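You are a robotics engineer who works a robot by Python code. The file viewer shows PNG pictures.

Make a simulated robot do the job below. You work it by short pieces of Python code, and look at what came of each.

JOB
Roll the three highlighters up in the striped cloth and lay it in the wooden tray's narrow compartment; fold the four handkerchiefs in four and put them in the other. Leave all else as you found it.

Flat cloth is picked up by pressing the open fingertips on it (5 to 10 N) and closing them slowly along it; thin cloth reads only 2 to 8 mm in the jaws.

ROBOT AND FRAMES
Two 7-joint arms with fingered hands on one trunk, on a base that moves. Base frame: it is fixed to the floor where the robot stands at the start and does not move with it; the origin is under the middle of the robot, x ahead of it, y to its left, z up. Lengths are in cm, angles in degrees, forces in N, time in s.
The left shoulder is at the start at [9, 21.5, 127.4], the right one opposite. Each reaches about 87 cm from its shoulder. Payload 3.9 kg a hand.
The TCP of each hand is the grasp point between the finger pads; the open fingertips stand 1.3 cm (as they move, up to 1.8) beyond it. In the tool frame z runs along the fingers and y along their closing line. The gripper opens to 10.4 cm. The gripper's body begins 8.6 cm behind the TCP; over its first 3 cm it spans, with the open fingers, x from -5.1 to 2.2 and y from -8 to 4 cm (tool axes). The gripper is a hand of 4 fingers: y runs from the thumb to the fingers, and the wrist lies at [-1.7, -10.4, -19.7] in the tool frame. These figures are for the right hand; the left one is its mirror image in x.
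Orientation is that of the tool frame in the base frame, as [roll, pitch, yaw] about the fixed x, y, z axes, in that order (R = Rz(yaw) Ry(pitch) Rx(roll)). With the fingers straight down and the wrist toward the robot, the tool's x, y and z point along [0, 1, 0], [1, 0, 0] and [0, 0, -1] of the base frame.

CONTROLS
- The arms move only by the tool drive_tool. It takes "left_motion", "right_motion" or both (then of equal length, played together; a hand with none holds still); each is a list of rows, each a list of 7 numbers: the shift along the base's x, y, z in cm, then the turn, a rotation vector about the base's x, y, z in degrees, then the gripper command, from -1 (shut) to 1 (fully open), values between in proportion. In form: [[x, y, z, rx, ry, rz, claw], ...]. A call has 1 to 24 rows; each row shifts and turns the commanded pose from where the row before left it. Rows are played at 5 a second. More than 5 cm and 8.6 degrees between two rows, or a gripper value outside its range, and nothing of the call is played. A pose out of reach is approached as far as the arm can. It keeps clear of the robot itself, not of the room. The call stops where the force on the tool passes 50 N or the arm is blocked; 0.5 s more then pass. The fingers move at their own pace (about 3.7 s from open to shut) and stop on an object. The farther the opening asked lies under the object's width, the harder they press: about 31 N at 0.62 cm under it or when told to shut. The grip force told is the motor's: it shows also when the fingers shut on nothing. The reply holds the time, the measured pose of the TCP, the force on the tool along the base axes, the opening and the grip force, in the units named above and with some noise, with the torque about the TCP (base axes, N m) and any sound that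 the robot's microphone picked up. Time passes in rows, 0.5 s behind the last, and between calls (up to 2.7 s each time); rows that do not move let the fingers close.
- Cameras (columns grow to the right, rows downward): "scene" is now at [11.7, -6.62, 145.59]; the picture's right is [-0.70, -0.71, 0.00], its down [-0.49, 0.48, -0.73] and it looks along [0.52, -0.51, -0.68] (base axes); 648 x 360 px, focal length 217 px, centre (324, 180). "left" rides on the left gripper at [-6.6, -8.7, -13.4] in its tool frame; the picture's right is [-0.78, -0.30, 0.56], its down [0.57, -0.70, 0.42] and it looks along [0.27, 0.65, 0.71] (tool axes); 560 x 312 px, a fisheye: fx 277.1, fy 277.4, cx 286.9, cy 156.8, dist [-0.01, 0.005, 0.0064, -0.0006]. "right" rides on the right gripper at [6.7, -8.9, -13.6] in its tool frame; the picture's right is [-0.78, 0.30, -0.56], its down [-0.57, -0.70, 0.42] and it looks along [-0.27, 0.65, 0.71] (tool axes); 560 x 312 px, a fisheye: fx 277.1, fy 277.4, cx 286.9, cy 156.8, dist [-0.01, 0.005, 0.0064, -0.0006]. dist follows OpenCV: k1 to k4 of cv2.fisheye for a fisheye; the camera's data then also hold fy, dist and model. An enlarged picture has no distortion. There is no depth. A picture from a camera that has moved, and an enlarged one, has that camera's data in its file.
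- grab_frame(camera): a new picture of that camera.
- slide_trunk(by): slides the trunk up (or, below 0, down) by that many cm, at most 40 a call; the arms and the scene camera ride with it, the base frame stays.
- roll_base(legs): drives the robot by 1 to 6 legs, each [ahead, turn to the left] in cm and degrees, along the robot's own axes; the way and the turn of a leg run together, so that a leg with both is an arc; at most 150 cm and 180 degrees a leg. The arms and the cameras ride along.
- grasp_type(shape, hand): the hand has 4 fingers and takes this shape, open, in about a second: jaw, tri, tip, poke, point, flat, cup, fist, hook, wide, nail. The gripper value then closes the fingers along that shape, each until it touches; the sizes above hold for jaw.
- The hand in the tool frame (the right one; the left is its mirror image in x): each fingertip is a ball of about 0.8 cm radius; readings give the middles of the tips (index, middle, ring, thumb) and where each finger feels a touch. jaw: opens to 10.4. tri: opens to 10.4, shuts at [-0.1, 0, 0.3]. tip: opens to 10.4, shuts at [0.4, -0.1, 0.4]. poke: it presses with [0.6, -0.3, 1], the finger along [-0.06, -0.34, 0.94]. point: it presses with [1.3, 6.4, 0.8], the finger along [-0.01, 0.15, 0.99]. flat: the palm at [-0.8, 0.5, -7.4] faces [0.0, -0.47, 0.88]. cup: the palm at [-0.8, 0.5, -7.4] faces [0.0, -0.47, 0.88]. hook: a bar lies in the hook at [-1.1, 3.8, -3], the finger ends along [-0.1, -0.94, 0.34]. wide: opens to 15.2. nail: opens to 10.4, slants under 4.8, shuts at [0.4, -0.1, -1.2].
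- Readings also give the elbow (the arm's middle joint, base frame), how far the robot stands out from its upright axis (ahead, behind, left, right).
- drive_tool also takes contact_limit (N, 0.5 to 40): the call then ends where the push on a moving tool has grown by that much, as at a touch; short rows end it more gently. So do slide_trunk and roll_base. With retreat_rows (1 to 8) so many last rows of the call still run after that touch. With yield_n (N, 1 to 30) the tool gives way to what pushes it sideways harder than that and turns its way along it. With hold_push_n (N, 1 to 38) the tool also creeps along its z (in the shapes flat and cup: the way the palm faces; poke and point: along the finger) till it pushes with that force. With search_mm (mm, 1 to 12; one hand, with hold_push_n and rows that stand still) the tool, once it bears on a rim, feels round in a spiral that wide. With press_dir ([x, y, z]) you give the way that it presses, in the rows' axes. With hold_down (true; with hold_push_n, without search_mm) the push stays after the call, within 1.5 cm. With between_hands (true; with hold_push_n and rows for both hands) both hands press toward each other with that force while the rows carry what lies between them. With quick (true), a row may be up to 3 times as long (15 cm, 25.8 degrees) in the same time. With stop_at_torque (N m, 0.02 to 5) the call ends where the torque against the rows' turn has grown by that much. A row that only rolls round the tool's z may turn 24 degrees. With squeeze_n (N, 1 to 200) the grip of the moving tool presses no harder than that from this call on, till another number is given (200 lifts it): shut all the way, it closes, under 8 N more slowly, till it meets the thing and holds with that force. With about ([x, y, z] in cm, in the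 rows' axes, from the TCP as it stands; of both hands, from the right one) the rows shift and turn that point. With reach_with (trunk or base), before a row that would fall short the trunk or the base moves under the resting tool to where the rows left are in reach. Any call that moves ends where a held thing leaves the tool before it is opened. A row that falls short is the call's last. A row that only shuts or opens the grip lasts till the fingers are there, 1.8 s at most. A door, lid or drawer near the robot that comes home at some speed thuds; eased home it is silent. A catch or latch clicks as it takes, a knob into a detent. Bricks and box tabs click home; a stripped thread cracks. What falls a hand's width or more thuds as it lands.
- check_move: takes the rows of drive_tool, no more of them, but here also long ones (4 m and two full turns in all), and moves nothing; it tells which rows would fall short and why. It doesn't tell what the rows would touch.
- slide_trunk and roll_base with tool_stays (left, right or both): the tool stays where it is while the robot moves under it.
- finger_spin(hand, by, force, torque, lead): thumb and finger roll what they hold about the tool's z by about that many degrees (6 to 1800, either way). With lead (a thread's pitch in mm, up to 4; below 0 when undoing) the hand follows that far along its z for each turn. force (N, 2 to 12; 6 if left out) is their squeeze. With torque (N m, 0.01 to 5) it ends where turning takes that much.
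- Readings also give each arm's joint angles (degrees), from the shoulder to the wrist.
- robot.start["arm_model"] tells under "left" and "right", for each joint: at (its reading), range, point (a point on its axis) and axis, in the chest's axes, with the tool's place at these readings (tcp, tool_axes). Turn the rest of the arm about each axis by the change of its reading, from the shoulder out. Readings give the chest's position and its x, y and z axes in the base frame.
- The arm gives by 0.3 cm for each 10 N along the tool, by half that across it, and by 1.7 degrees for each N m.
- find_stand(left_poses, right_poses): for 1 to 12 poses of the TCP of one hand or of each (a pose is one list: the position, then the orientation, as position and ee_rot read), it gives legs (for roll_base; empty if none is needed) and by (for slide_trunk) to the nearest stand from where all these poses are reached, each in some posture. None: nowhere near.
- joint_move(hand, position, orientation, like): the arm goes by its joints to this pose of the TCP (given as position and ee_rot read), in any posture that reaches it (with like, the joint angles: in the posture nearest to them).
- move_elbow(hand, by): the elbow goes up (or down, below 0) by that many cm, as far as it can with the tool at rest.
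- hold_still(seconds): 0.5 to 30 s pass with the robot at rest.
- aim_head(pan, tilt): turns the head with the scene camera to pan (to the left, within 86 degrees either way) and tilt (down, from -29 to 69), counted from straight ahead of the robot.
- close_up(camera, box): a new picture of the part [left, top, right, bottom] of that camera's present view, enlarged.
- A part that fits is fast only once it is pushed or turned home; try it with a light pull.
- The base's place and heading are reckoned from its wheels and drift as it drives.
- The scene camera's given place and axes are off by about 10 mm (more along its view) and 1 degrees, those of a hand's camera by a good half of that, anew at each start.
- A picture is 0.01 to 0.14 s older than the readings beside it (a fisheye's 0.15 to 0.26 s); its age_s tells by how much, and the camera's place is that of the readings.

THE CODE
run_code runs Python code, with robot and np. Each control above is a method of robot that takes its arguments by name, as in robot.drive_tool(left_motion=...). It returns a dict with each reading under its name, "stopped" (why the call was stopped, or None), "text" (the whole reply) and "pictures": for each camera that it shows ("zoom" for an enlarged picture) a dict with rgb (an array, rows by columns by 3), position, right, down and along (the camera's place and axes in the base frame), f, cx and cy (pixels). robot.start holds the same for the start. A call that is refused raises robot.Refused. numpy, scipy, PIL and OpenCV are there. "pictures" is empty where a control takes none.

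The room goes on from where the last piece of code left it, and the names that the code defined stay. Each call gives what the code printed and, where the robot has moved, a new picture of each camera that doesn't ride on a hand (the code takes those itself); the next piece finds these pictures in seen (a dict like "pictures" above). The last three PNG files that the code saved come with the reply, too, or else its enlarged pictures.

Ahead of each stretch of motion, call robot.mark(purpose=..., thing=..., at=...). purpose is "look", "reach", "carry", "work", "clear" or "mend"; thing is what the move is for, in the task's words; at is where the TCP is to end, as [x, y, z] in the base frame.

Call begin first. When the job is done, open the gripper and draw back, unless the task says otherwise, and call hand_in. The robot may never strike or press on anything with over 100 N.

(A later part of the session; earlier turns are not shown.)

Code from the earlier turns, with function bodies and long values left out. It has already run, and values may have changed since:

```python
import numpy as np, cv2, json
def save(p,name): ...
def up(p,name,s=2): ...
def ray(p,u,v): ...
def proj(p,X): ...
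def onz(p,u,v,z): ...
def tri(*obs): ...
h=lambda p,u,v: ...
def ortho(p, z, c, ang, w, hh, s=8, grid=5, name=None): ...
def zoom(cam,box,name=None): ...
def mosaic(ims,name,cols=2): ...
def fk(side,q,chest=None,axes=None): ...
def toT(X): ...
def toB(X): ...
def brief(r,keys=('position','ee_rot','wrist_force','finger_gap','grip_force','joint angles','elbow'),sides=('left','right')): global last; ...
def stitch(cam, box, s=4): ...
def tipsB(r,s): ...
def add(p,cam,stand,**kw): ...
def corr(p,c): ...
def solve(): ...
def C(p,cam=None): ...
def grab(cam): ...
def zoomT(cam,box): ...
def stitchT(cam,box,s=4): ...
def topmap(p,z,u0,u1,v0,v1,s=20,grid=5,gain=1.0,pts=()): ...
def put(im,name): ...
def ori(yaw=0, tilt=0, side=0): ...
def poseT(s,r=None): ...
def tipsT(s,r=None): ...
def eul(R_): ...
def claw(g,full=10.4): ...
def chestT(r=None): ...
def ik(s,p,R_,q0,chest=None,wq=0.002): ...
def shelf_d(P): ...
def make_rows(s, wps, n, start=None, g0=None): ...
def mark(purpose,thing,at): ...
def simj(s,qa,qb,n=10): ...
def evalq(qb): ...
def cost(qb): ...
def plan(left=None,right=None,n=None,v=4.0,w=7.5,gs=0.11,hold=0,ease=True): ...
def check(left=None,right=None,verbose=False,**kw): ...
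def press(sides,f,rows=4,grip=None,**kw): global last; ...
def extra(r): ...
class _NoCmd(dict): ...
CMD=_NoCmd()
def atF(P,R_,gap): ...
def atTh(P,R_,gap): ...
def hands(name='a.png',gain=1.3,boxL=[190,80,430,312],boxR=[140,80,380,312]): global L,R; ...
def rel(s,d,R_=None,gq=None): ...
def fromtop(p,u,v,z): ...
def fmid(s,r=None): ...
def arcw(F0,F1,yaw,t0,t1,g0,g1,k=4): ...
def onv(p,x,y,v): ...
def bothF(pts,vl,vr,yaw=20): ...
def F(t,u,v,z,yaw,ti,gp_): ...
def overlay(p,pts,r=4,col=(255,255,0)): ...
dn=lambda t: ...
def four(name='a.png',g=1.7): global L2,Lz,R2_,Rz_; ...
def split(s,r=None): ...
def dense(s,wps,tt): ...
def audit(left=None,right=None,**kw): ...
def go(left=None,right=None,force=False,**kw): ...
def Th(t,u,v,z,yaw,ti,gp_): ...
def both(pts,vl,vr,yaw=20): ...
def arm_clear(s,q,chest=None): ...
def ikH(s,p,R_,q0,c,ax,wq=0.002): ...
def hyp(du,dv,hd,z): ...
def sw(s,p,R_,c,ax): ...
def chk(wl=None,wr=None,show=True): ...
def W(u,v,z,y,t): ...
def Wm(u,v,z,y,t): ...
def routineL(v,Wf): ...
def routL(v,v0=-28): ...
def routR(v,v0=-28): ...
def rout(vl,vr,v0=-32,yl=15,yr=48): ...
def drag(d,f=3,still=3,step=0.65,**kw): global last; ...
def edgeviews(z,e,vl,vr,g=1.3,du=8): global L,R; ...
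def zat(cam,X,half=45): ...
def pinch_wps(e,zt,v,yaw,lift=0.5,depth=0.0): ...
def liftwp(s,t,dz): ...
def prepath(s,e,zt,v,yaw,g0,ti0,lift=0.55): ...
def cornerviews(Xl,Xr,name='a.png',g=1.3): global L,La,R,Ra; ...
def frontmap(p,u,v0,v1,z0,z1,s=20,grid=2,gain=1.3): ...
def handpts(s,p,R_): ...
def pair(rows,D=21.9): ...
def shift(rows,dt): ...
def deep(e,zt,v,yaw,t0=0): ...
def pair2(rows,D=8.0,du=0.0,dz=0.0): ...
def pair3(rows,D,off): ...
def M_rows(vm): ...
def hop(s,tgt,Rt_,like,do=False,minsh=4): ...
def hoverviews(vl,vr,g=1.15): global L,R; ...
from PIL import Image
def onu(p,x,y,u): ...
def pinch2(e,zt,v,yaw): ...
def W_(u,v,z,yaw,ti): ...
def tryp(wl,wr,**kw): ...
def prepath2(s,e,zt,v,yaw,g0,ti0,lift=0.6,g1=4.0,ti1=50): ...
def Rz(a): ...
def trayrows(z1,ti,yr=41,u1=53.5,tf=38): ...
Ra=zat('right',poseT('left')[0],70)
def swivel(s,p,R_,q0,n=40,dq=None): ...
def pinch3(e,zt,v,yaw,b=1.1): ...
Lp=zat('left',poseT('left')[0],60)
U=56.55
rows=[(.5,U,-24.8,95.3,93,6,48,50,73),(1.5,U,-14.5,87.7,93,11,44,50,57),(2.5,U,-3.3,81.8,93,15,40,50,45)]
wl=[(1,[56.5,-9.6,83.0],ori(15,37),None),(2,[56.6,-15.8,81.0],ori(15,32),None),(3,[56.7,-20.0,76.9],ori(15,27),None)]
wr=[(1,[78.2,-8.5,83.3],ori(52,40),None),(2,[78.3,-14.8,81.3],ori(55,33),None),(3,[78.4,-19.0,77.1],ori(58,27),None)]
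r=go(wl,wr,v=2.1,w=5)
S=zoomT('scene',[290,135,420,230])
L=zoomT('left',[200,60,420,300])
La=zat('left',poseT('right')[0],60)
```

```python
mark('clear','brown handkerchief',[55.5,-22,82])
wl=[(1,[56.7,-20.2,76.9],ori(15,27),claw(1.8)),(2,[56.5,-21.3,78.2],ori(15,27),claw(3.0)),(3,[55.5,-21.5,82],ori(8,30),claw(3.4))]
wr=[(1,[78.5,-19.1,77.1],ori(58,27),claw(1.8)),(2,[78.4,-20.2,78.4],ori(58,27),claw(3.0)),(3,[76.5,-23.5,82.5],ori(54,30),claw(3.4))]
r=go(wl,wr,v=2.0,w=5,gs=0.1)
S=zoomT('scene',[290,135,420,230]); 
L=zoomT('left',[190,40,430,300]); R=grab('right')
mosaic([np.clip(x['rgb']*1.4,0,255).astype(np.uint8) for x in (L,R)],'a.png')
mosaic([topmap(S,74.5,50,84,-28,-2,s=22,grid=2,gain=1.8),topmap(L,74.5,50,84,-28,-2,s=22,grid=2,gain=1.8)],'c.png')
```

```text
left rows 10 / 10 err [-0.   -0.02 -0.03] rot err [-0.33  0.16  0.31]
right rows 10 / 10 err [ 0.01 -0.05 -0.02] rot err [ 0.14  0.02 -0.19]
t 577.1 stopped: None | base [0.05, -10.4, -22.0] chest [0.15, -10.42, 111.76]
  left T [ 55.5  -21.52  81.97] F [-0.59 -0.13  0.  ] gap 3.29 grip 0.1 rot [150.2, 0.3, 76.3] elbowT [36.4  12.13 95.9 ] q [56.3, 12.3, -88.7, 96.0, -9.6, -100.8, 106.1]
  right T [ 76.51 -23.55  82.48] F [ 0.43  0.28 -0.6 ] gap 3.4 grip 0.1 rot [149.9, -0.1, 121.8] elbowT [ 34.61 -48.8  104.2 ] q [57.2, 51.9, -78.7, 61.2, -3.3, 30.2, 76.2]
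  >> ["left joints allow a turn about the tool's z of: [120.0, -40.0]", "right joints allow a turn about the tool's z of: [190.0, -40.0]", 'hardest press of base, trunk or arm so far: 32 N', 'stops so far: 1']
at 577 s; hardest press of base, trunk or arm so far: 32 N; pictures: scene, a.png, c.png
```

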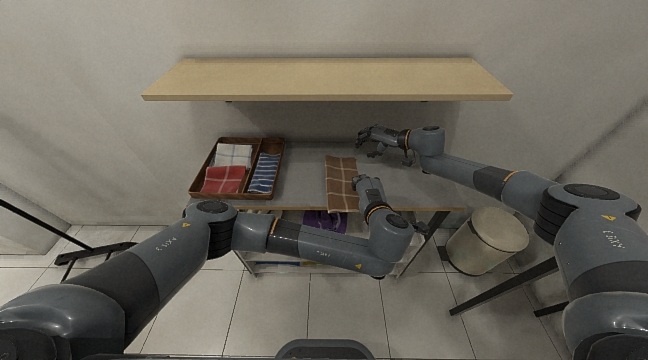

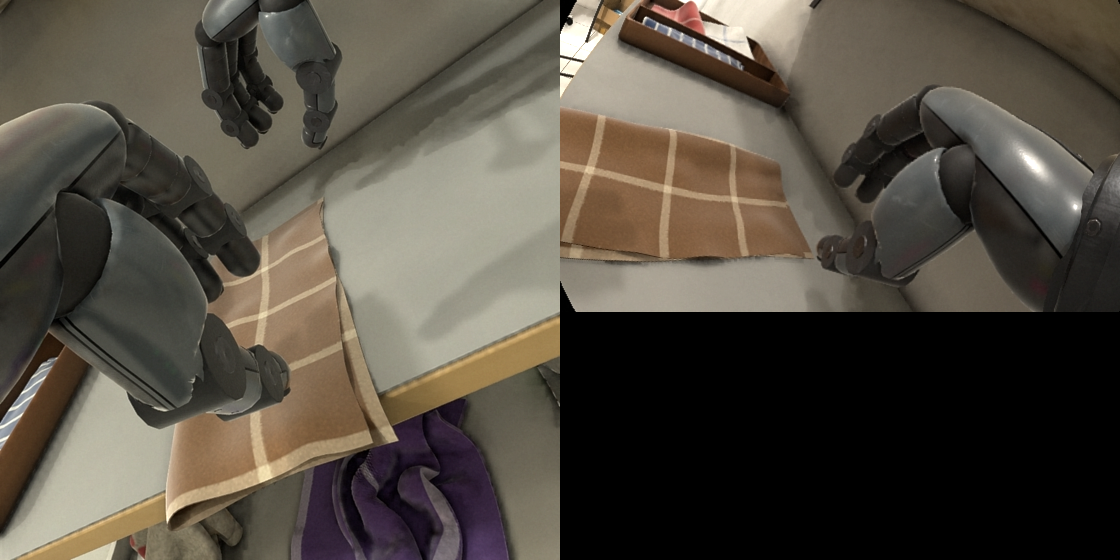

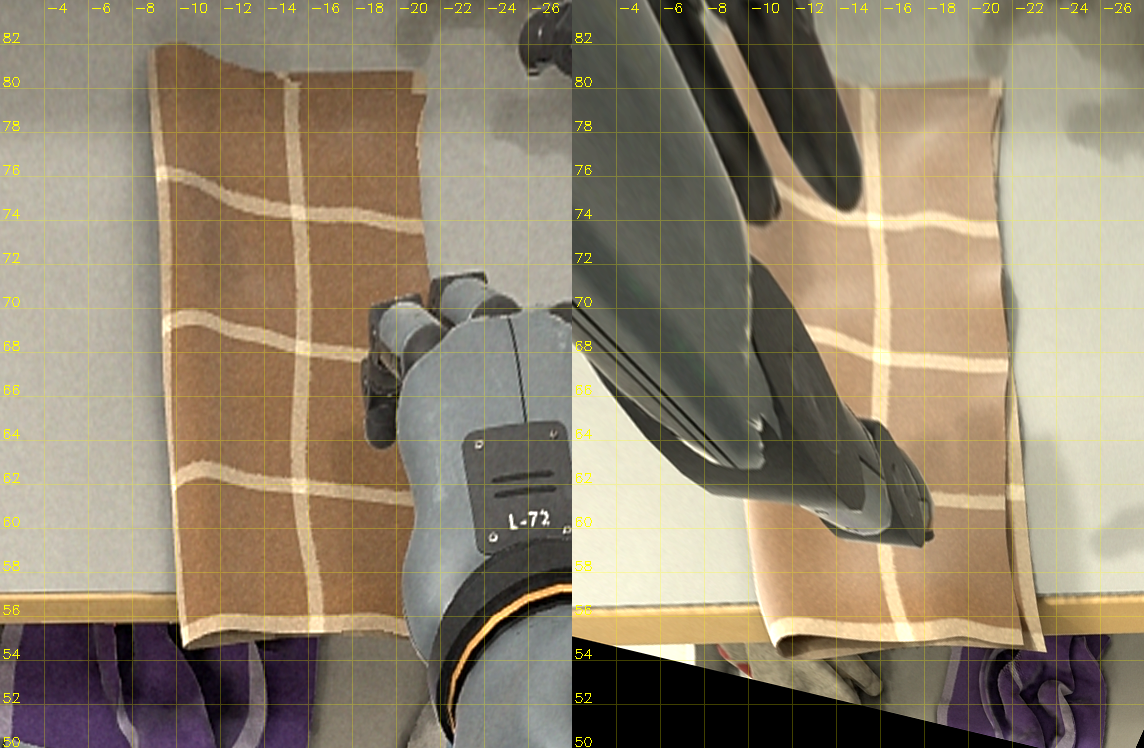

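```python
mark('reach','brown handkerchief',[55.5,-12.8,74])
wl=[(1,[53.5,-14.5,81],ori(-12,42),claw(4.4)),Th(2.2,52.4,-11.7,74.0,-28,52,5.0),Th(3,52.8,-11.9,71.2,-28,52,5.0),Th(3.5,54.2,-12.3,71.0,-28,52,5.0)]
wr=[(1,[65,-27,82.5],ori(42,40),claw(4.0)),Th(2.2,53.0,-22.3,75.5,28,50,4.6),Th(3,53.0,-21.4,71.6,28,50,4.6),Th(3.5,54.5,-20.9,71.4,28,50,4.6)]
r=go(wl,wr,v=3.0,w=6)
print(tipsT('left').round(2).tolist(),tipsT('right').round(2).tolist())
Xl=np.array([55.5,-12.3,73.8]); Xr=np.array([55.5,-21,74.0])
cornerviews(Xl,Xr,g=1.5)
```

```text
left rows 12 / 12 err [ 0.03  0.03 -0.01] rot err [ 0.13 -0.18 -0.19]
right rows 12 / 12 err [-0.    0.01 -0.06] rot err [-0.18  0.13  0.21]
t 579.9 stopped: None | base [0.05, -10.4, -22.0] chest [0.17, -10.43, 111.72]
  left T [ 55.85 -13.14  73.8 ] F [-0.5  -0.63  0.5 ] gap 4.92 grip 0.0 rot [127.9, -0.2, 39.8] elbowT [34.94 25.34 99.2 ] q [55.8, 38.9, -110.9, 91.9, -60.5, -66.6, 140.0]
  right T [ 56.1  -20.04  73.93] F [ 0.93  0.37 -0.4 ] gap 4.51 grip 0.1 rot [130.2, 0.1, 96.2] elbowT [  4.66 -40.07  84.6 ] q [-17.1, 19.3, -25.7, 103.2, -20.5, 8.3, 30.1]
  >> ["left joints allow a turn about the tool's z of: [140.0, -140.0]", "right joints allow a turn about the tool's z of: [30.0, -310.0]", 'hardest press of base, trunk or arm so far: 32 N', 'stops so far: 1']
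[[57.42, -15.06, 76.1], [58.43, -13.26, 76.2], [59.1, -11.27, 76.42], [54.37, -12.22, 71.0]] [[57.57, -18.15, 75.98], [58.68, -19.95, 75.95], [59.34, -21.86, 76.27], [54.49, -20.93, 71.4]]
at 580 s; hardest press of base, trunk or arm so far: 32 N; pictures: scene, a.png
```

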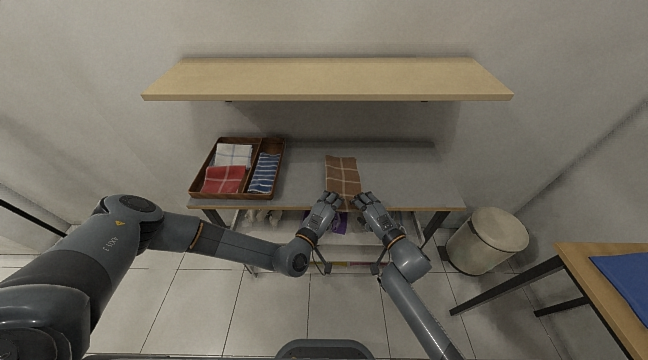

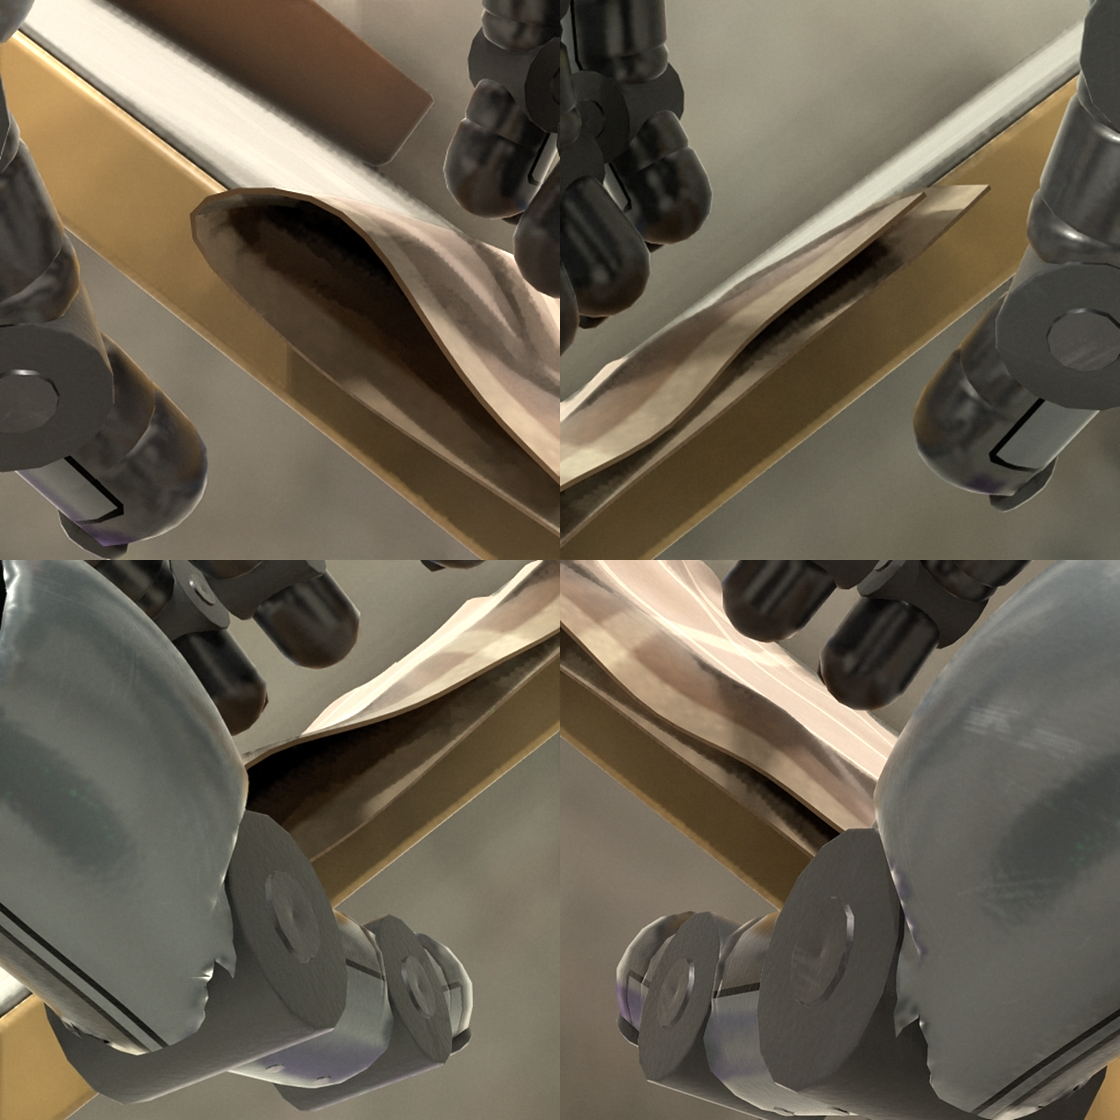

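```python
def hemline(pA,ptsA,pB,ptsB):
    o1,d1=ray(pB,*ptsB[0]); o2,d2=ray(pB,*ptsB[1]); n=np.cross(d1,d2); out=[]
    for xy in ptsA:
        o,d=ray(pA,*xy); out.append((o+d*((o1-o)@n)/(d@n)).round(2).tolist())
    return out
print('L lower',hemline(Ra,[(240,300),(290,345),(400,420)],L,[(315,297),(450,185)]))
print('L upper',hemline(Ra,[(330,208),(400,285)],L,[(250,200),(400,150)]))
print('R lower',hemline(La,[(330,275),(250,335),(150,415)],R,[(120,165),(268,280)]))
print('R upper',hemline(La,[(362,195),(290,252),(215,315)],R,[(150,190),(280,268)]))
for nm,p,xy in [('fold',Ra,(193,220)),('thumbL',Ra,(150,478)),('upper corner',La,(362,195)),('lower corner',La,(430,186)),('thumbR',La,(412,430))]:
    print(nm,[onu(p,xy[0],xy[1],u).round(2).tolist() for u in (54.4,55.0,55.6)])
```

```text
L lower [[57.23, -10.61, 72.91], [54.13, -13.33, 73.4], [54.34, -14.8, 73.45]]
L upper [[54.29, -12.63, 74.85], [54.85, -13.6, 74.58]]
R lower [[56.14, -22.5, 73.59], [56.48, -21.13, 73.55], [57.81, -19.8, 73.37]]
R upper [[-25952.08, 19018.9, 1291.74], [18.02, 2.67, 76.08], [25.82, -3.38, 75.75]]
fold [[54.4, -11.25, 73.8], [55.0, -10.84, 73.71], [55.6, -10.43, 73.62]]
thumbL [[54.4, -12.75, 71.22], [55.0, -12.39, 71.03], [55.6, -12.04, 70.84]]
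upper corner [[54.4, -22.42, 74.32], [55.0, -22.86, 74.29], [55.6, -23.3, 74.26]]
lower corner [[54.4, -23.32, 73.89], [55.0, -23.79, 73.85], [55.6, -24.26, 73.8]]
thumbR [[54.4, -20.95, 71.53], [55.0, -21.34, 71.4], [55.6, -21.72, 71.27]]
at 580 s; hardest press of base, trunk or arm so far: 32 N; pictures: none, as the robot has not moved
```

```python
wl=[Th(1,55.0,-12.35,71.0,-28,52,5.0),Th(1.7,55.85,-12.45,71.1,-28,52,4.9),Th(2.6,55.85,-12.45,72.4,-28,48,3.2),Th(3.6,55.75,-12.45,73.8,-28,45,1.7),Th(4.6,55.65,-12.45,74.7,-28,42,0)]
wr=[Th(1,55.2,-21.1,71.5,28,50,4.5),Th(1.7,55.9,-21.25,71.8,28,49,4.2),Th(2.6,55.95,-21.3,72.9,28,46,2.8),Th(3.6,55.95,-21.3,74.0,28,44,1.5),Th(4.6,55.9,-21.3,74.75,28,42,0)]
r=go(wl,wr,n=17,hold=3,squeeze_n=15)
print(tipsT('left').round(2).tolist(),tipsT('right').round(2).tolist())
cornerviews(poseT('left')[0],poseT('right')[0],g=1.5)
```

```text
left rows 20 / 20 err [-0.09  0.04  0.01] rot err [-0.09  0.05  0.11]
right rows 20 / 20 err [-0.01  0.03  0.09] rot err [ 0.36 -0.26 -0.2 ]
t 584.2 stopped: None | base [0.05, -10.4, -22.0] chest [0.13, -10.4, 111.68]
  left T [ 55.95 -12.61  75.49] F [-0.63 -1.12  1.3 ] gap 0.0 grip 16.2 rot [138.0, 0.1, 40.1] elbowT [ 35.53  27.1  102.2 ] q [60.2, 44.5, -109.8, 102.2, -47.7, -59.4, 131.4]
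  right T [ 56.28 -21.07  75.62] F [0.72 0.62 0.5 ] gap 0.0 grip 15.0 rot [137.6, -0.2, 95.8] elbowT [  6.33 -44.78  86.09] q [-13.9, 29.5, -28.9, 110.6, -17.9, -5.1, 37.1]
  >> ['left_mean force: [-0.9, -0.63, 1.19]', 'right_mean force: [0.89, 0.26, 0.17]', "left joints allow a turn about the tool's z of: [130.0, -140.0]", "right joints allow a turn about the tool's z of: [30.0, -310.0]", 'hardest press of base, trunk or arm so far: 32 N', 'stops so far: 1']
[[56.26, -13.59, 75.56], [57.32, -12.05, 75.47], [57.36, -10.02, 75.59], [55.71, -12.39, 74.56]] [[56.44, -20.24, 75.51], [57.41, -21.71, 75.56], [57.65, -23.68, 75.57], [55.99, -21.31, 74.66]]
at 584 s; hardest press of base, trunk or arm so far: 32 N; pictures: scene, a.png
```

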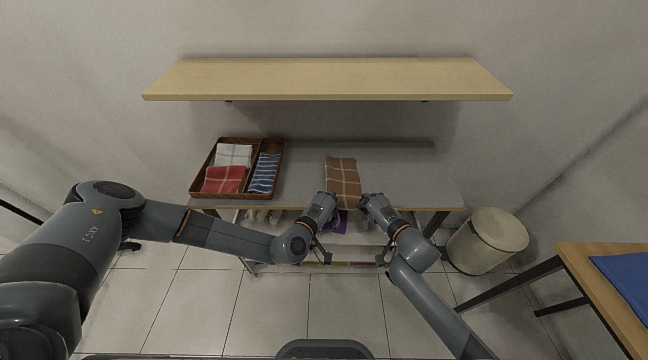

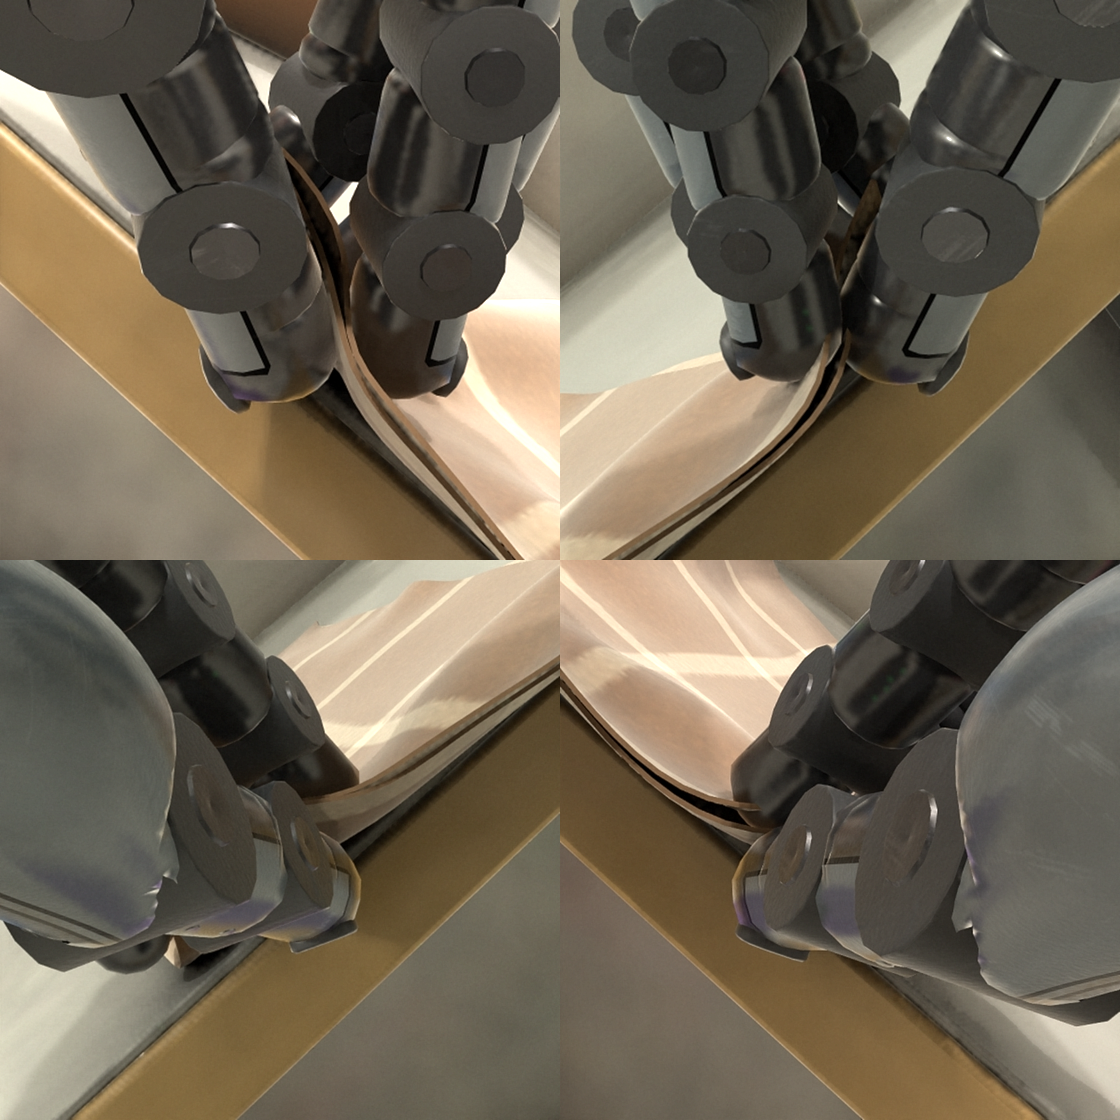

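```python
mark('carry','brown handkerchief',[55.5,-1,101])
wl,wr=pair2([(1,56.6,-12.6,82,-28,28,42)],D=8.3,du=0.25,dz=0.1)
r=go(wl,wr,v=1.8)
cornerviews(poseT('left')[0],poseT('right')[0],g=1.5)
```

```text
left rows 5 / 5 err [ 0.   -0.02 -0.01] rot err [0.05 0.09 0.21]
right rows 5 / 5 err [ 0.01  0.06 -0.06] rot err [-0.05  0.31  0.31]
t 585.7 stopped: None | base [0.05, -10.4, -22.0] chest [0.17, -10.42, 111.7]
  left T [ 56.6  -12.62  81.99] F [-0.76 -0.52 -0.3 ] gap 0.0 grip 14.9 rot [138.1, 0.0, 40.2] elbowT [ 35.89  28.63 106.2 ] q [66.4, 50.3, -108.0, 112.3, -40.5, -58.9, 125.9]
  right T [ 56.86 -20.84  82.04] F [ 0.44  0.5  -0.5 ] gap 0.0 grip 15.3 rot [138.3, -0.1, 96.3] elbowT [  8.99 -48.91  88.3 ] q [-9.4, 39.0, -30.3, 120.6, -14.5, -15.3, 43.0]
  >> ["left joints allow a turn about the tool's z of: [120.0, -140.0]", "right joints allow a turn about the tool's z of: [40.0, -310.0]", 'hardest press of base, trunk or arm so far: 32 N', 'stops so far: 1']
at 586 s; hardest press of base, trunk or arm so far: 32 N; pictures: scene, a.png
```

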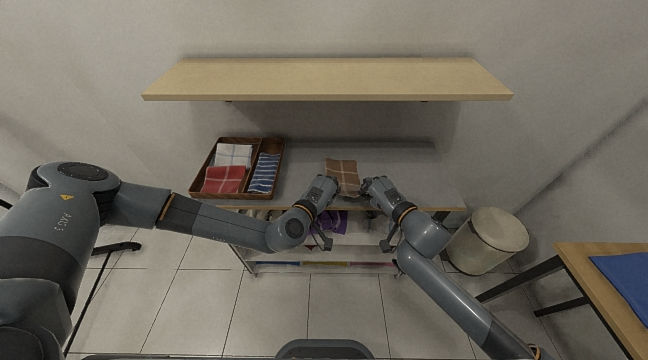

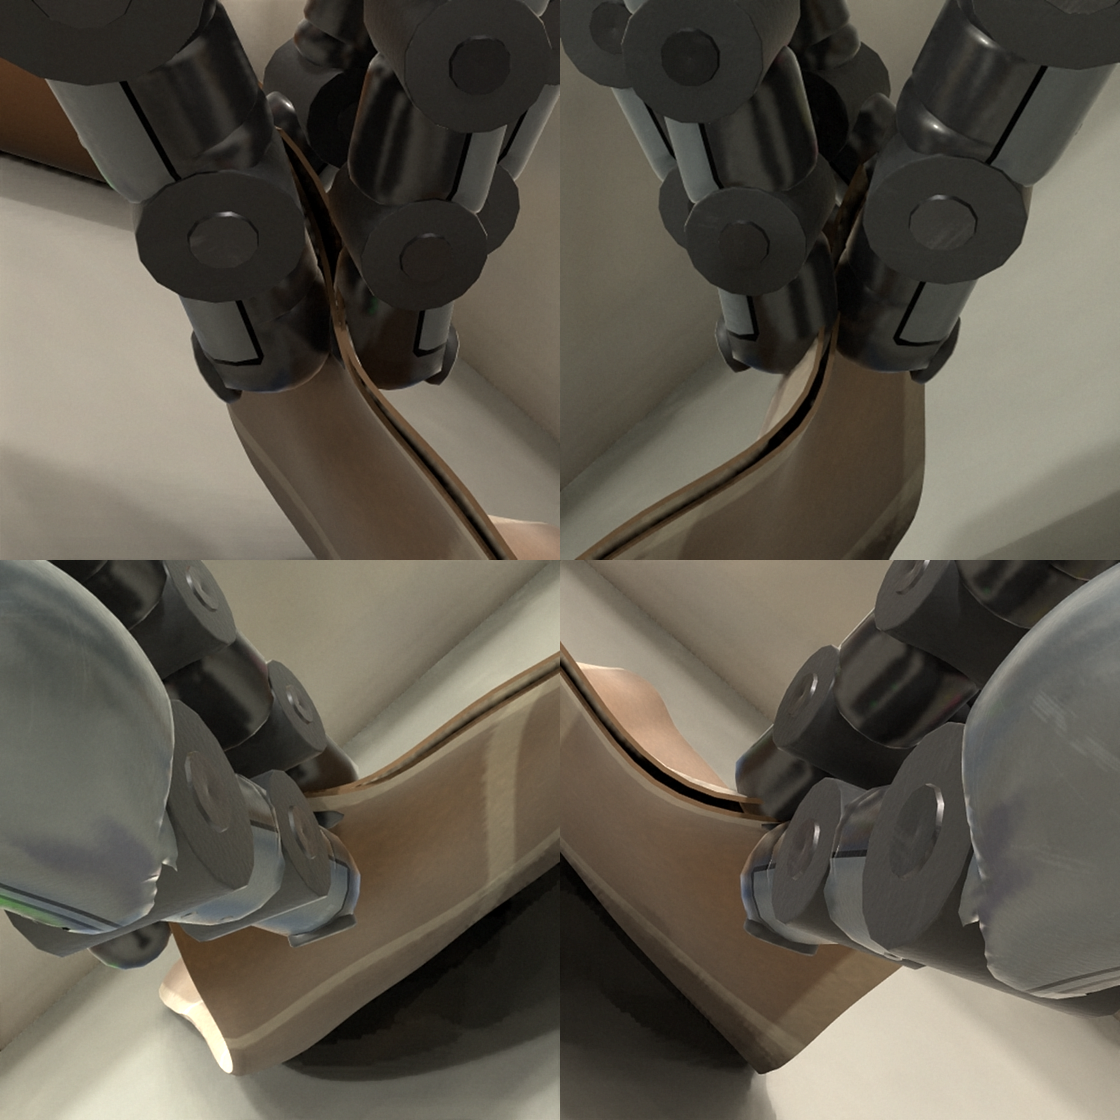

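```python
wl,wr=pair2([(1,57,-10,91,-27,30,42),(2,55.3,-1,101.3,-25,32,42)],D=8.3,du=0.2,dz=0.1)
r=go(wl,wr,v=2.6)
S=zoomT('scene',[245,90,375,220]); Lf=grab('left'); Rf=grab('right')
mosaic([frontmap(p,56.2,-16,8,72,104,s=18,gain=1.7) for p in (S,Lf,Rf)],'b.png',3)
Ra=zat('right',poseT('left')[0]); La=zat('left',poseT('right')[0])
mosaic([np.clip(x['rgb']*1.5,0,255).astype(np.uint8) for x in (Ra,La)],'a.png')
```

```text
left rows 10 / 10 err [-0.03 -0.   -0.04] rot err [ 0.18 -0.09 -0.59]
right rows 10 / 10 err [ 0.03  0.03 -0.02] rot err [-0.28  0.06 -0.19]
t 588.2 stopped: None | base [0.05, -10.4, -22.0] chest [0.15, -10.4, 111.68]
  left T [ 55.27  -1.   101.26] F [-0.61 -0.89 -0.2 ] gap 0.0 grip 15.4 rot [138.0, -0.2, 42.4] elbowT [ 22.53  38.98 119.5 ] q [81.8, 92.8, -102.9, 142.4, -25.5, -41.4, 118.1]
  right T [ 55.53  -9.27 101.38] F [ 0.65  0.8  -0.5 ] gap 0.0 grip 14.7 rot [138.2, 0.2, 99.8] elbowT [ 24.75 -48.45  91.7 ] q [23.1, 41.3, -41.4, 138.9, -1.2, -55.0, 48.0]
  >> ["left joints allow a turn about the tool's z of: [30.0, -10.0]", "right joints allow a turn about the tool's z of: [80.0, -60.0]", 'hardest press of base, trunk or arm so far: 32 N', 'stops so far: 1']
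at 590 s; hardest press of base, trunk or arm so far: 32 N; pictures: scene, b.png, a.png
```

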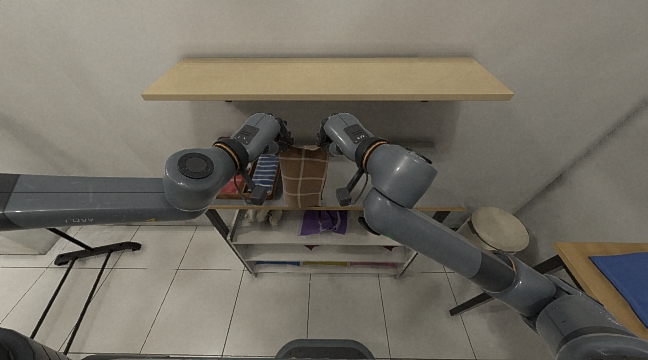

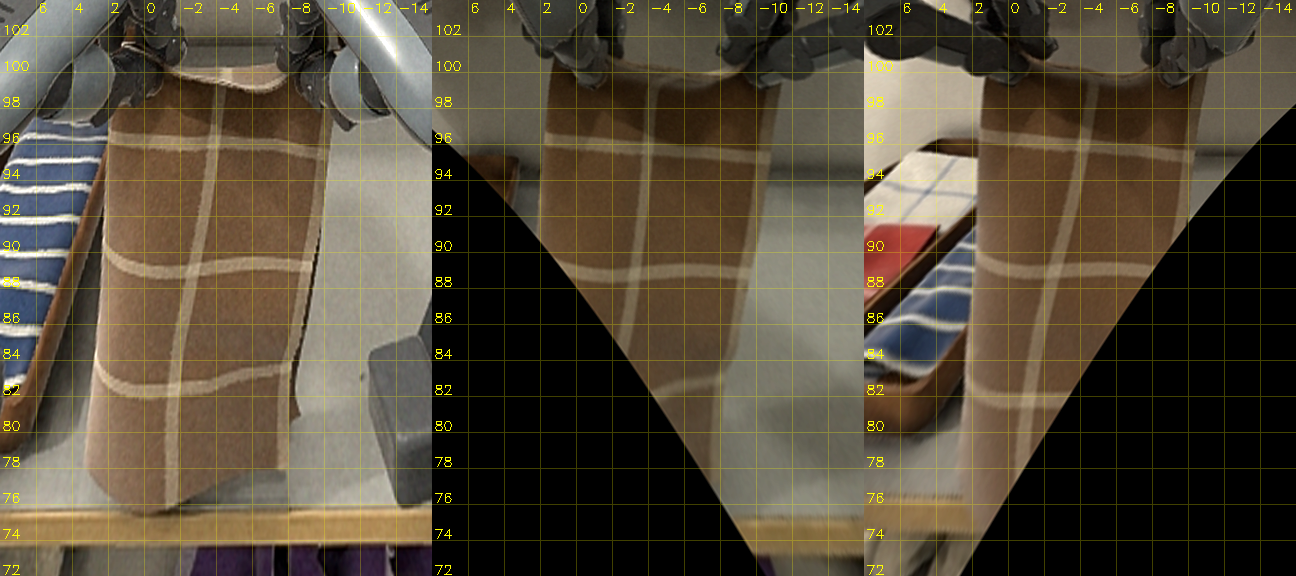

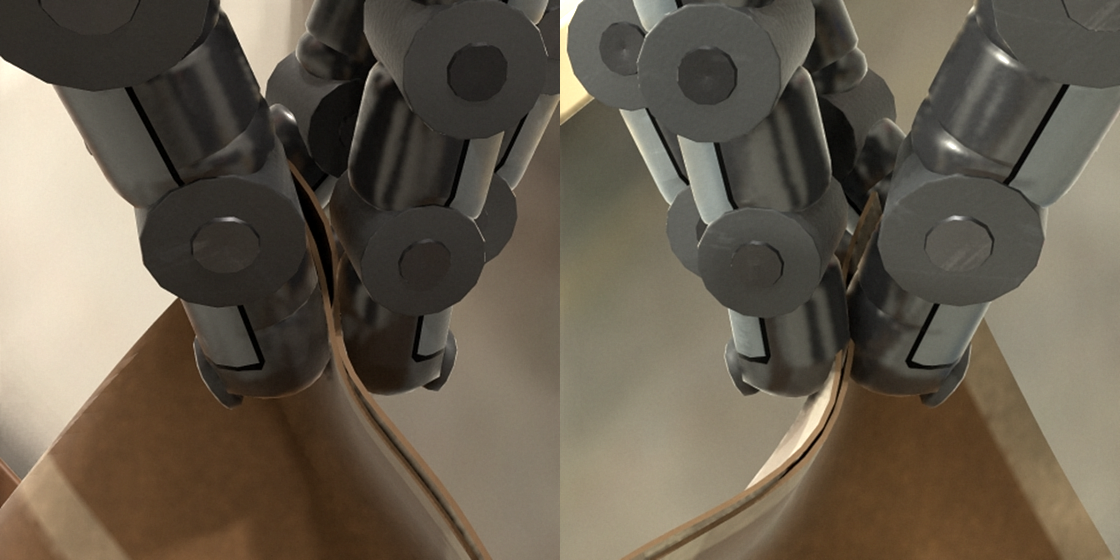

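```python
A_=[(1,54.3,10,102.3,0,-22,37,42),(2,52.5,24.5,101.8,0,-18,41,42),(2.5,52.0,26.1,98,0,-18,41,42),(3,52.8,26.2,94,0,-18,41,42),(4,59.5,26.2,89,25,-18,41,42),(5,66,26.2,87.5,55,-18,41,42)]
B_=[(6,71,26.2,88,40,-18,41,44),(7,74,26.2,88.5,20,-18,41,45),(8,73.5,26.3,85,0,-18,41,44),(9,68,26.3,82,0,-18,41,39),(10,64,26.3,78.3,0,-18,41,28)]
tryp(*pair3(A_,8.25,0.8),v=2.7); tryp(*pair3(A_+B_,8.25,0.8),v=2.7)
wl,wr=pair3(A_,8.25,0.8)
mark('carry','brown handkerchief',[66,30.3,87.5])
r=go(wl,wr,v=2.7)
S=zoomT('scene',[130,100,290,240]); Lf=grab('left'); Rf=grab('right')
mosaic([np.clip(x['rgb']*1.5,0,255).astype(np.uint8) for x in (Lf,Rf)],'a.png'); Image.fromarray(np.clip(S['rgb']*1.3,0,255).astype(np.uint8)).save('b.png')
```

```text
OK
['right hand would fall short: row 20 (row 20: joint 7 at its end (1 is at the shoulder); short by 0.9 cm and 0.0 degrees; another posture of the arm reaches the last pose; with reach_with the robot looks for a place from which the rows are in reach)']
left rows 21 / 21 err [ 0.11 -0.03  0.02] rot err [-0.32 -0.    0.51]
right rows 21 / 21 err [ 0.02 -0.05 -0.01] rot err [ 0.06 -0.22 -0.19]
t 595.9 stopped: None | base [0.05, -10.4, -22.0] chest [0.14, -10.38, 111.77]
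  left T [65.78 30.29 87.29] F [-1.06 -0.32  0.1 ] gap 0.0 grip 14.8 rot [137.9, 0.3, 50.5] elbowT [11.9  38.04 97.59] q [-4.4, 62.0, -10.3, 91.9, -23.8, 12.4, 82.5]
  right T [66.35 22.03 87.72] F [ 0.35  0.47 -0.1 ] gap 0.0 grip 14.9 rot [137.8, 0.1, 108.8] elbowT [ 36.41 -23.9   97.5 ] q [60.3, -1.0, -72.4, 56.4, -30.3, -27.0, 93.6]
  >> ["left joints allow a turn about the tool's z of: [290.0, -180.0]", "right joints allow a turn about the tool's z of: [30.0, -80.0]", 'hardest press of base, trunk or arm so far: 32 N', 'stops so far: 1']
at 596 s; hardest press of base, trunk or arm so far: 32 N; pictures: scene, a.png, b.png
```

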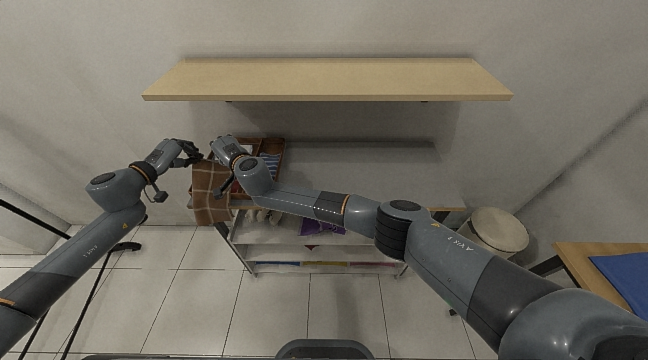

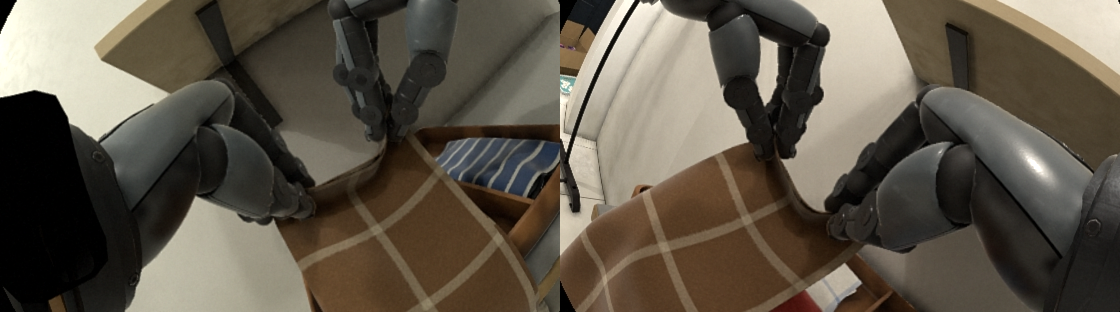

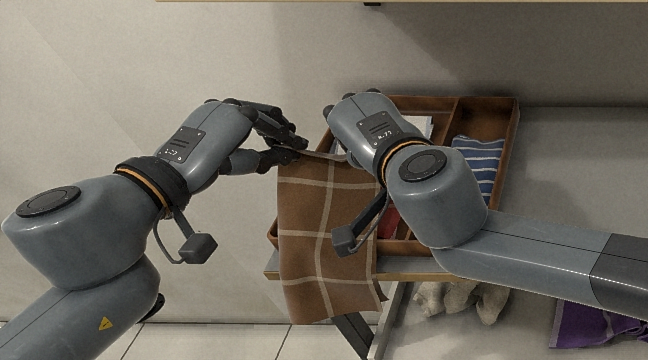

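```python
wl,wr=pair3([(1,70.5,25.9,88.2,40,-18,41,44),(2,73.0,25.8,89.0,20,-18,41,46)],8.25,0.8)
mark('work','brown handkerchief',[73,30,89])
r=go(wl,wr,v=1.3)
S=zoomT('scene',[150,120,300,230]); Lf=grab('left'); Rf=grab('right')
mosaic([np.clip(x['rgb']*1.6,0,255).astype(np.uint8) for x in (Lf,Rf)],'a.png'); Image.fromarray(np.clip(S['rgb']*1.5,0,255).astype(np.uint8)).save('b.png')
mosaic([topmap(p,75.8,54,84,14,40,s=16,grid=2,gain=1.8) for p in (S,Lf,Rf)],'c.png',3)
```

```text
left rows 7 / 7 err [-0.02  0.06  0.04] rot err [ 0.44  0.07 -0.19]
right rows 7 / 7 err [0.03 0.02 0.05] rot err [-0.01 -0.14  0.31]
t 598.0 stopped: None | base [0.05, -10.4, -22.0] chest [0.15, -10.37, 111.82]
  left T [72.84 29.99 88.66] F [-0.57 -0.45  0.2 ] gap 0.0 grip 15.0 rot [134.2, -0.4, 49.8] elbowT [18.58 35.88 95.9 ] q [11.5, 55.7, -16.0, 77.3, -26.5, 16.9, 81.4]
  right T [73.17 21.7  89.43] F [ 0.52  0.32 -0.8 ] gap 0.0 grip 15.1 rot [133.9, 0.1, 109.3] elbowT [ 37.48 -20.24 102.  ] q [70.9, -5.8, -70.5, 29.7, -70.1, -11.5, 140.9]
  >> ["left joints allow a turn about the tool's z of: [290.0, -230.0]", "right joints allow a turn about the tool's z of: [20.0, 0.0]", 'hardest press of base, trunk or arm so far: 32 N', 'stops so far: 1']
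at 598 s; hardest press of base, trunk or arm so far: 32 N; pictures: scene, a.png, b.png, c.png
```

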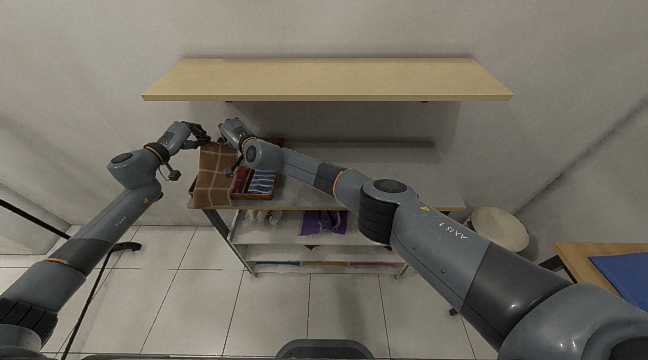

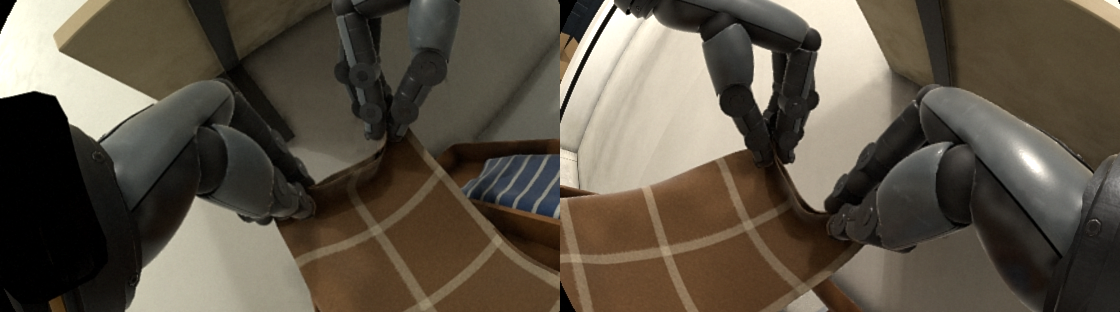

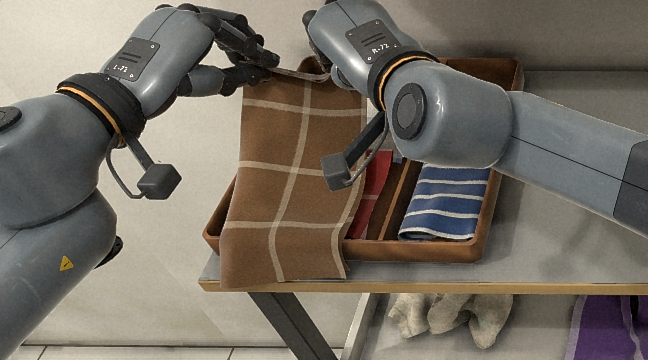

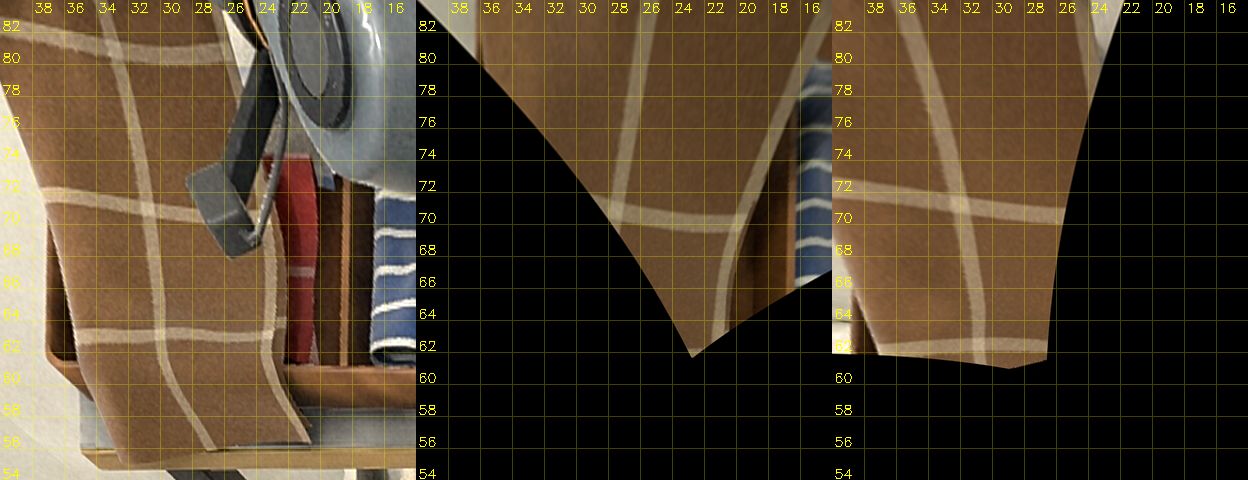

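```python
wl,wr=pair3([(1,73.4,25.6,91.5,20,-18,41,47)],8.25,0.8)
r=go(wl,wr,v=0.7,hold=2)
S=zoomT('scene',[150,120,300,230]); Lf=grab('left'); Rf=grab('right')
mosaic([np.clip(x['rgb']*1.6,0,255).astype(np.uint8) for x in (Lf,Rf)],'a.png'); Image.fromarray(np.clip(S['rgb']*1.5,0,255).astype(np.uint8)).save('b.png')
mosaic([topmap(p,75.8,54,84,14,40,s=16,grid=2,gain=1.8) for p in (S,Lf,Rf)],'c.png',3)
```

```text
left rows 7 / 7 err [-0.02  0.05 -0.  ] rot err [-0.32 -0.   -0.29]
right rows 7 / 7 err [-0.07 -0.03 -0.01] rot err [-0.26  0.3  -0.09]
t 599.5 stopped: None | base [0.05, -10.4, -22.0] chest [0.15, -10.37, 111.78]
  left T [73.24 29.77 91.12] F [-0.85 -0.56 -0.2 ] gap 0.0 grip 15.6 rot [132.9, 0.3, 49.7] elbowT [18.82 36.4  96.7 ] q [12.5, 57.6, -16.0, 78.9, -25.8, 15.9, 83.7]
  right T [73.46 21.45 91.87] F [ 0.56  0.22 -0.4 ] gap 0.0 grip 15.0 rot [133.4, 0.0, 108.9] elbowT [ 38.65 -21.47 103.49] q [74.8, -1.9, -79.6, 35.9, -50.4, -15.5, 132.4]
  >> ['left_mean force: [-1.02, -0.1, -0.15]', 'right_mean force: [0.79, 0.0, -0.6]', "left joints allow a turn about the tool's z of: [290.0, -200.0]", "right joints allow a turn about the tool's z of: [40.0, 0.0]", 'hardest press of base, trunk or arm so far: 32 N', 'stops so far: 1']
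at 600 s; hardest press of base, trunk or arm so far: 32 N; pictures: scene, a.png, b.png, c.png
```

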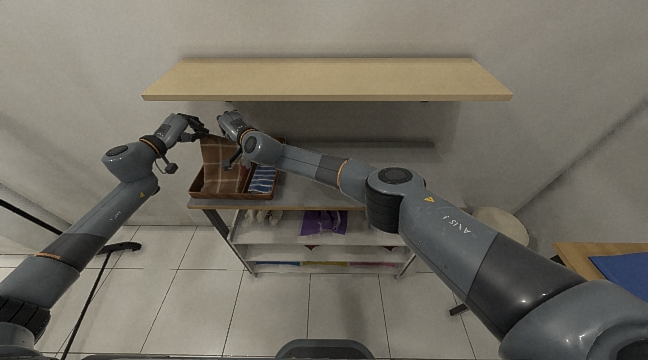

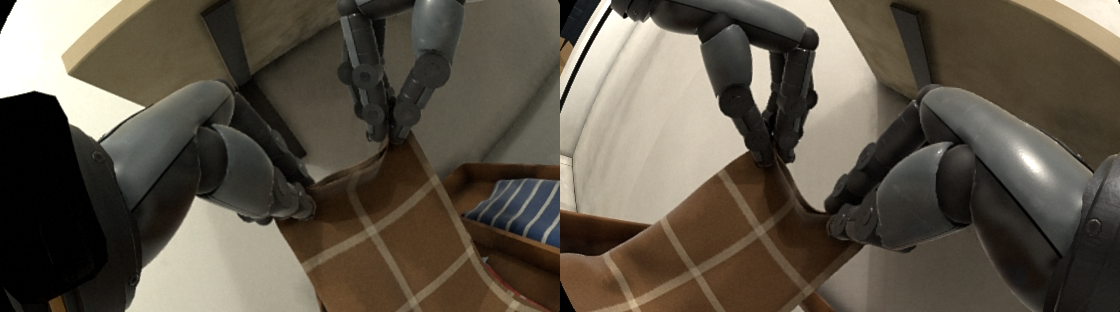

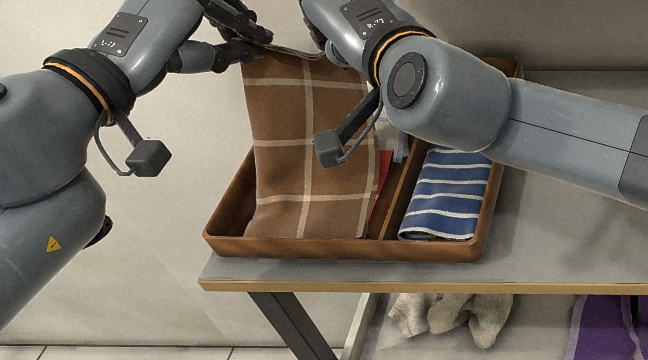

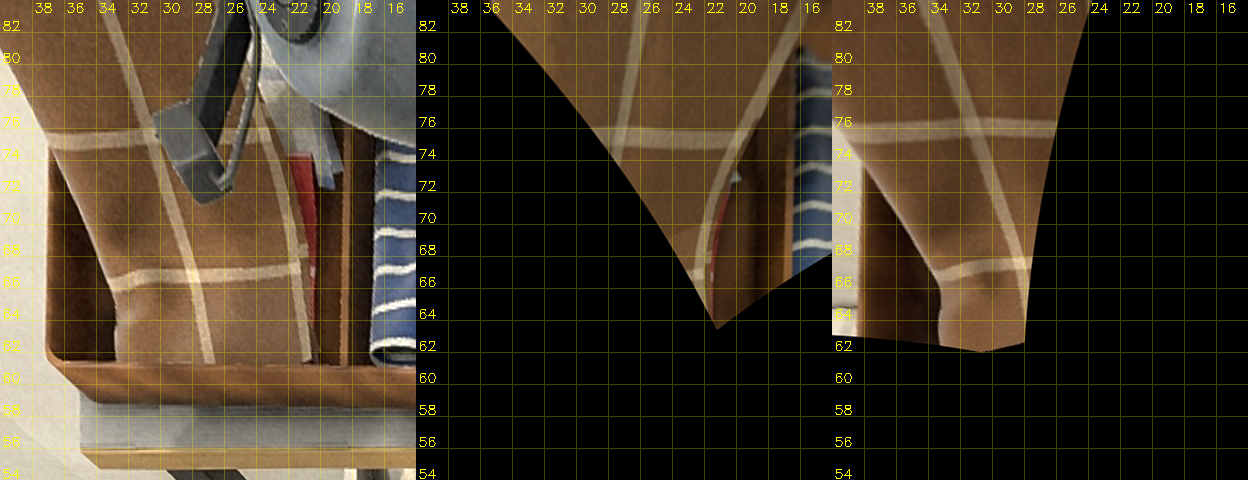

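```python
wl,wr=pair3([(1,73.2,25.9,87.2,0,-18,41,45),(1.8,72.2,26.2,84.2,-10,-18,41,42),(2.8,68.8,26.4,82.8,-25,-18,41,38),(3.6,65.6,26.5,81.0,-20,-18,41,33)],8.25,0.6)
mark('work','brown handkerchief',[65.6,30.6,81])
r=go(wl,wr,v=1.5)
S=zoomT('scene',[150,120,300,230]); Lf=grab('left'); Rf=grab('right')
mosaic([np.clip(x['rgb']*1.6,0,255).astype(np.uint8) for x in (Lf,Rf)],'a.png'); Image.fromarray(np.clip(S['rgb']*1.5,0,255).astype(np.uint8)).save('b.png')
mosaic([topmap(p,75.8,54,84,14,40,s=16,grid=2,gain=1.8) for p in (S,Lf,Rf)],'c.png',3)
```

```text
left rows 12 / 12 err [ 0.02 -0.06  0.02] rot err [ 0.1  -0.03  0.21]
right rows 12 / 12 err [-0.01 -0.03 -0.05] rot err [-0.01 -0.14 -0.19]
t 602.6 stopped: None | base [0.05, -10.4, -22.0] chest [0.15, -10.37, 111.75]
  left T [65.73 30.56 80.74] F [-1.04 -1.17  0.8 ] gap 0.0 grip 15.1 rot [147.0, -0.1, 50.2] elbowT [13.89 38.51 98.62] q [1.0, 65.0, -21.1, 85.7, -26.9, 11.9, 87.4]
  right T [65.49 22.35 81.23] F [1.05 1.4  0.  ] gap 0.0 grip 14.9 rot [146.9, 0.1, 108.8] elbowT [ 38.74 -21.65 103.6 ] q [77.2, -1.6, -101.6, 50.4, -12.7, -27.2, 116.2]
  >> ["left joints allow a turn about the tool's z of: [300.0, -180.0]", "right joints allow a turn about the tool's z of: [40.0, -50.0]", 'hardest press of base, trunk or arm so far: 32 N', 'stops so far: 1']
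at 603 s; hardest press of base, trunk or arm so far: 32 N; pictures: scene, a.png, b.png, c.png
```

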